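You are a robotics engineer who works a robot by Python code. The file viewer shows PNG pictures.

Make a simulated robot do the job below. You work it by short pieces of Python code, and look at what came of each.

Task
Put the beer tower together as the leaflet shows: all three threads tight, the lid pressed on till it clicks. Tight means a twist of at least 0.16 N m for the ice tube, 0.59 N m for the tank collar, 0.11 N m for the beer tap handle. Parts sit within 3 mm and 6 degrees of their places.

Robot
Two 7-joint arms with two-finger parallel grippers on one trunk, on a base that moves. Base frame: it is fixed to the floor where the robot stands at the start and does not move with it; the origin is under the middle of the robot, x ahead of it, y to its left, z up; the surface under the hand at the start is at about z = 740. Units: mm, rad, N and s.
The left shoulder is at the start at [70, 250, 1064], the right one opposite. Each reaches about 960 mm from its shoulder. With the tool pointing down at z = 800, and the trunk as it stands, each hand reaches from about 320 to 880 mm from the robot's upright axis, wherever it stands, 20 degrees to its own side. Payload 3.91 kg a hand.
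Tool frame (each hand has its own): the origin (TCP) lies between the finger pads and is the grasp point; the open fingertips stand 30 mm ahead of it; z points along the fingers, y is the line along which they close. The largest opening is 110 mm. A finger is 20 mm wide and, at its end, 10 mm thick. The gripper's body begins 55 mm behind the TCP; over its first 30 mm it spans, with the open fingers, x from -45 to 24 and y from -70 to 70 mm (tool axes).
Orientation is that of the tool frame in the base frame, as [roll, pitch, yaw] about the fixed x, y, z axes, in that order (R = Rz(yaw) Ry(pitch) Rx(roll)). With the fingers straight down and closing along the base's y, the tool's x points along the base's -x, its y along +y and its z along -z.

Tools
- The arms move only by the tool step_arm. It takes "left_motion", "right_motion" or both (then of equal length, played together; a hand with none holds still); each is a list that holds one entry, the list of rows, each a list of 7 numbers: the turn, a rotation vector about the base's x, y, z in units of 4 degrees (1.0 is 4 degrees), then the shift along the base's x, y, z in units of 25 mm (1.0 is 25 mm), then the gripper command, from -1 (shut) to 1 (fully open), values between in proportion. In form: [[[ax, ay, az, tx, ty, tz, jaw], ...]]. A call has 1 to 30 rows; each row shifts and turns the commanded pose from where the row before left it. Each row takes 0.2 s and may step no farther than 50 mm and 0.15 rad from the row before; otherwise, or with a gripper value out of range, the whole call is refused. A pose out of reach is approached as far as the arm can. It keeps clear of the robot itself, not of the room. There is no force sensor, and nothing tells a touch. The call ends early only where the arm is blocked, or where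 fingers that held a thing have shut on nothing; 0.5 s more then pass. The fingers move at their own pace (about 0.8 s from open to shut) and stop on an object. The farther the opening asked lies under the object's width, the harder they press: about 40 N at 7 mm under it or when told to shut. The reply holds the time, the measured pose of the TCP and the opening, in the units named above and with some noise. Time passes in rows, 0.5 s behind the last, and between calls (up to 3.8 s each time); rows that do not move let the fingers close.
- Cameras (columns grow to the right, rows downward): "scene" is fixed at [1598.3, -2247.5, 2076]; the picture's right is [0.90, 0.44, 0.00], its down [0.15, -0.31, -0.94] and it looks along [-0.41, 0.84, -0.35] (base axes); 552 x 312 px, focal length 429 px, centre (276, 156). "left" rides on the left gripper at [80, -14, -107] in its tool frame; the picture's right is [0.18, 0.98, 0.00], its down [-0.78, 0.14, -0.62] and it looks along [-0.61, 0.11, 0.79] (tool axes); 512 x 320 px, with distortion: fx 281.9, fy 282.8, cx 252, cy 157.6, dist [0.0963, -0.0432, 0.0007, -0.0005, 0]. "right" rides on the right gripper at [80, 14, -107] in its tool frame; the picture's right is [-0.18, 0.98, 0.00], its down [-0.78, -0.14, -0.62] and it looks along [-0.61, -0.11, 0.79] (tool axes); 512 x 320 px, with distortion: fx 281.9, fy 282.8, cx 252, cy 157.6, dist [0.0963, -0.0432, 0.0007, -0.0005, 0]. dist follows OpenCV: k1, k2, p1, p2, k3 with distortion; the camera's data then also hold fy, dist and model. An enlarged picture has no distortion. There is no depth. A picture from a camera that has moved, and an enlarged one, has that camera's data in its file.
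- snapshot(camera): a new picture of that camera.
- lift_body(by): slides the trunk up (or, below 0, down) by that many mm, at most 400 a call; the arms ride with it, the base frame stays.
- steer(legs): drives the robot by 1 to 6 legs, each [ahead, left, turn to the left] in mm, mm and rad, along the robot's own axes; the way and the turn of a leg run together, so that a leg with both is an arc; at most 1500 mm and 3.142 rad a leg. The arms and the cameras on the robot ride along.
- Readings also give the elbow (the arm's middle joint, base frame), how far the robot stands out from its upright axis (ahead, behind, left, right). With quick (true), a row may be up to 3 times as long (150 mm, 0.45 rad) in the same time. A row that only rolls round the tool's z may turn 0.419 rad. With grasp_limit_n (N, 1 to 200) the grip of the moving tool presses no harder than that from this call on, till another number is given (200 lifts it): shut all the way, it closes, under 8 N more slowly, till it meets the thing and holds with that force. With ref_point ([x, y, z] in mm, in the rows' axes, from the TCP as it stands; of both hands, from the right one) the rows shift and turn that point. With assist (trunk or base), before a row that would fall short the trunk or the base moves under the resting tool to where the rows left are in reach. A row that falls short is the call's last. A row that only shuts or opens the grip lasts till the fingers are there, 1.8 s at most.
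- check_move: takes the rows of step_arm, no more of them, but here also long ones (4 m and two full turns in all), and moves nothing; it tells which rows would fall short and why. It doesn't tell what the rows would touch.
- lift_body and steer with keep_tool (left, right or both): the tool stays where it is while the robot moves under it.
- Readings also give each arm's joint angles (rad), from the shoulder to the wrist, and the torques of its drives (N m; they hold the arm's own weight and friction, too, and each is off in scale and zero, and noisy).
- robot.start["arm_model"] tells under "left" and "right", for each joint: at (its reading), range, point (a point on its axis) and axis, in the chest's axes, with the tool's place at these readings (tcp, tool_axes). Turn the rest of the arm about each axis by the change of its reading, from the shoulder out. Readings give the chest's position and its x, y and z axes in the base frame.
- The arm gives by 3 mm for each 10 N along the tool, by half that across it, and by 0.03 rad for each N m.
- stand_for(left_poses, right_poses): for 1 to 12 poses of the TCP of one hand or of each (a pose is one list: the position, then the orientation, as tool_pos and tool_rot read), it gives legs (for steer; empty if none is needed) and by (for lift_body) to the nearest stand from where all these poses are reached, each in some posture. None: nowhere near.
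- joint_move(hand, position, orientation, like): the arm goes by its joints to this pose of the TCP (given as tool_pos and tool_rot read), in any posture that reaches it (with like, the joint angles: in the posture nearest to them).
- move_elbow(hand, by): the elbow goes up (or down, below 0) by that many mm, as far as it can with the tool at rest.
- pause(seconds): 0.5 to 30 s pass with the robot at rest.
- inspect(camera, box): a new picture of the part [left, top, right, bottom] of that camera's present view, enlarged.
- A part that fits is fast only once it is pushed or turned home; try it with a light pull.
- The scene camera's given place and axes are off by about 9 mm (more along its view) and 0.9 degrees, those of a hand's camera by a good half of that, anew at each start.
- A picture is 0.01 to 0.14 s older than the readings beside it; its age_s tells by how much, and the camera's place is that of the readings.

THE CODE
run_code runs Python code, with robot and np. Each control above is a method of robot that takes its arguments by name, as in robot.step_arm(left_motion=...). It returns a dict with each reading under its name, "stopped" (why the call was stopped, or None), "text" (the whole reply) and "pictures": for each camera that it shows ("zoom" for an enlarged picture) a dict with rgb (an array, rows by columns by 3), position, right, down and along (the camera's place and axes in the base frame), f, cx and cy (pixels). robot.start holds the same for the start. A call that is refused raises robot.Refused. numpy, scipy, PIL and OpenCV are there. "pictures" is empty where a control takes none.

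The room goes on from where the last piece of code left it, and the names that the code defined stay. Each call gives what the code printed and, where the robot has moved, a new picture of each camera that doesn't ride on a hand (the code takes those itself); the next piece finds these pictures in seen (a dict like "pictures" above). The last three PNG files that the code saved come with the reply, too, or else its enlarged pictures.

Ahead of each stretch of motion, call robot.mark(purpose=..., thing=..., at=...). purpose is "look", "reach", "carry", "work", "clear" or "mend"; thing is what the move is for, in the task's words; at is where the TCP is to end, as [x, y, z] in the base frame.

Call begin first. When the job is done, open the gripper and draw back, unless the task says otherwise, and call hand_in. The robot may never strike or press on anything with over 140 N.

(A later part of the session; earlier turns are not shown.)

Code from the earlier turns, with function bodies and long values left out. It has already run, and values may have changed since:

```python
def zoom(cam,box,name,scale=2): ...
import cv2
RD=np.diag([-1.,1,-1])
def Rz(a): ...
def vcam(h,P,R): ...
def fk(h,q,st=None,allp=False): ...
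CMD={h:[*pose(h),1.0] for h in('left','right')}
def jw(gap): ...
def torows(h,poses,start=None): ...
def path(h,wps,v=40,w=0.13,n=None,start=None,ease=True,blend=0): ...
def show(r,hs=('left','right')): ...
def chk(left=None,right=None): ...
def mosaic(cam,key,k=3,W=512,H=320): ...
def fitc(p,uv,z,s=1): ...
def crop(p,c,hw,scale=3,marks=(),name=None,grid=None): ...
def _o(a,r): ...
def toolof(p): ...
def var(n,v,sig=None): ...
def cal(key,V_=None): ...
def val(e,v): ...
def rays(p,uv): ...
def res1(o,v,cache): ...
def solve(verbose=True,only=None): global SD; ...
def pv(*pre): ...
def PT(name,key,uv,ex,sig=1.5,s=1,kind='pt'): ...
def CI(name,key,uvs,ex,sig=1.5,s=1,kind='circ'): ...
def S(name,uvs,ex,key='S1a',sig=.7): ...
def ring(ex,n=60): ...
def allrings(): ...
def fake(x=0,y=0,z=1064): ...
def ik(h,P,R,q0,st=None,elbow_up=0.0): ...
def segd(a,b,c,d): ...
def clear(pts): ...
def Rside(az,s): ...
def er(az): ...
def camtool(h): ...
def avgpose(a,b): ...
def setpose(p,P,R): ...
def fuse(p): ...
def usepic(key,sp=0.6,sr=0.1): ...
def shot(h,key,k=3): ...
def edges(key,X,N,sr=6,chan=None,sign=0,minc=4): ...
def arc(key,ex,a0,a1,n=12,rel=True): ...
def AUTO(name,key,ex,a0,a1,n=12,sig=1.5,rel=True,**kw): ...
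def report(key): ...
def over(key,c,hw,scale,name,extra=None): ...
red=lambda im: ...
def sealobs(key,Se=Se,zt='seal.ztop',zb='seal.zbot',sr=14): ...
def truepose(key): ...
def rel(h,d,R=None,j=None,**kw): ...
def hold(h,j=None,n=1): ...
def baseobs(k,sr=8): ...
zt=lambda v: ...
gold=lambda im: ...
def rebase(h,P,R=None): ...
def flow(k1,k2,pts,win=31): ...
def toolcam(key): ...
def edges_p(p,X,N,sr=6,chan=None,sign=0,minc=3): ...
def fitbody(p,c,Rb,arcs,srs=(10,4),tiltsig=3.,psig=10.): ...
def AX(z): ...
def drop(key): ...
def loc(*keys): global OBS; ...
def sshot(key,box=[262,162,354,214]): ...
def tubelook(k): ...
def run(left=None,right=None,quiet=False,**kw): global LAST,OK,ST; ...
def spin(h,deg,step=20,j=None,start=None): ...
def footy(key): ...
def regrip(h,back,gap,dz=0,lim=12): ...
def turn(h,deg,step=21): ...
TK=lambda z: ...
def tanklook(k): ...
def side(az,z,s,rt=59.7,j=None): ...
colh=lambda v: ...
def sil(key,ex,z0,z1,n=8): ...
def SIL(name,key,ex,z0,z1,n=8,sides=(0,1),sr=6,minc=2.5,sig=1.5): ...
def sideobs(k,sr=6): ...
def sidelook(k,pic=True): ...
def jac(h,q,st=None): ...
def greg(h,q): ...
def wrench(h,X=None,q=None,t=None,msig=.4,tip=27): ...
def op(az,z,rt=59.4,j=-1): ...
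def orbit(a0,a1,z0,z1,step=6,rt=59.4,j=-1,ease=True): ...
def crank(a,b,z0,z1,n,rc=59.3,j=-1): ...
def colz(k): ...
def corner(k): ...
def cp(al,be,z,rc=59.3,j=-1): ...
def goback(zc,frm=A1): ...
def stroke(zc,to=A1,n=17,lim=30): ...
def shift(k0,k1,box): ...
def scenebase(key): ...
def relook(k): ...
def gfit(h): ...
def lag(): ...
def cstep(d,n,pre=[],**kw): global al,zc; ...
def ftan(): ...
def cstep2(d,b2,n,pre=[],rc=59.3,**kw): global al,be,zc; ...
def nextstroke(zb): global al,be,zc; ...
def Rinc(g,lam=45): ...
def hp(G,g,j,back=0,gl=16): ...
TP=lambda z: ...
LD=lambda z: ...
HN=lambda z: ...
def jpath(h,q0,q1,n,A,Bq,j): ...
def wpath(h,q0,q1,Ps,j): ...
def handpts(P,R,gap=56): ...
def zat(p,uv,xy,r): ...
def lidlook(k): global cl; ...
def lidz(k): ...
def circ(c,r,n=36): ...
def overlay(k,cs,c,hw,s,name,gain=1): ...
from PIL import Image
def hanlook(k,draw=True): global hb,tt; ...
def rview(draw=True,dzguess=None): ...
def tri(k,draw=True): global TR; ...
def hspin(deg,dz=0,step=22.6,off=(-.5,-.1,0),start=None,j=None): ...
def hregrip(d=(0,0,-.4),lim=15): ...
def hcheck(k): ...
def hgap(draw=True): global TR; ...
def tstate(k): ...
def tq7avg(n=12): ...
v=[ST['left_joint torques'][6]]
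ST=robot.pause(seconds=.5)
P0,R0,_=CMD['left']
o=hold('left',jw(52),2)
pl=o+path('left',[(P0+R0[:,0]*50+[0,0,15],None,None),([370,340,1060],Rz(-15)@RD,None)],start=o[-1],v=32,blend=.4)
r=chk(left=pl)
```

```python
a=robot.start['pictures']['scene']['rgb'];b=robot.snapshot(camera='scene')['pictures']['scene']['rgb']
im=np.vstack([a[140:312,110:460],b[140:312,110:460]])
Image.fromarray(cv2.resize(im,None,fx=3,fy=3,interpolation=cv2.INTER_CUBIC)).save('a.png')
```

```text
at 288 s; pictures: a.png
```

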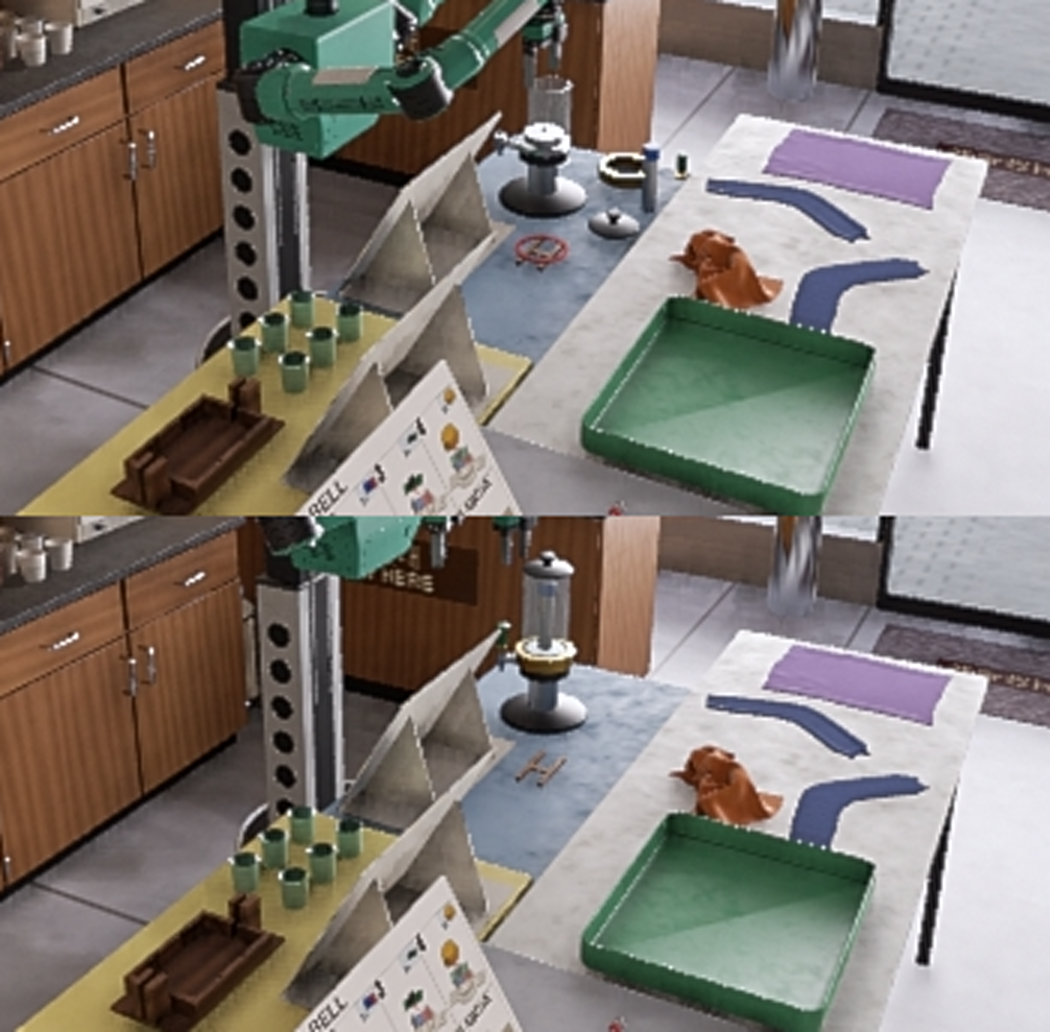

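Request:
hand_in()

```text
Handed in.
```

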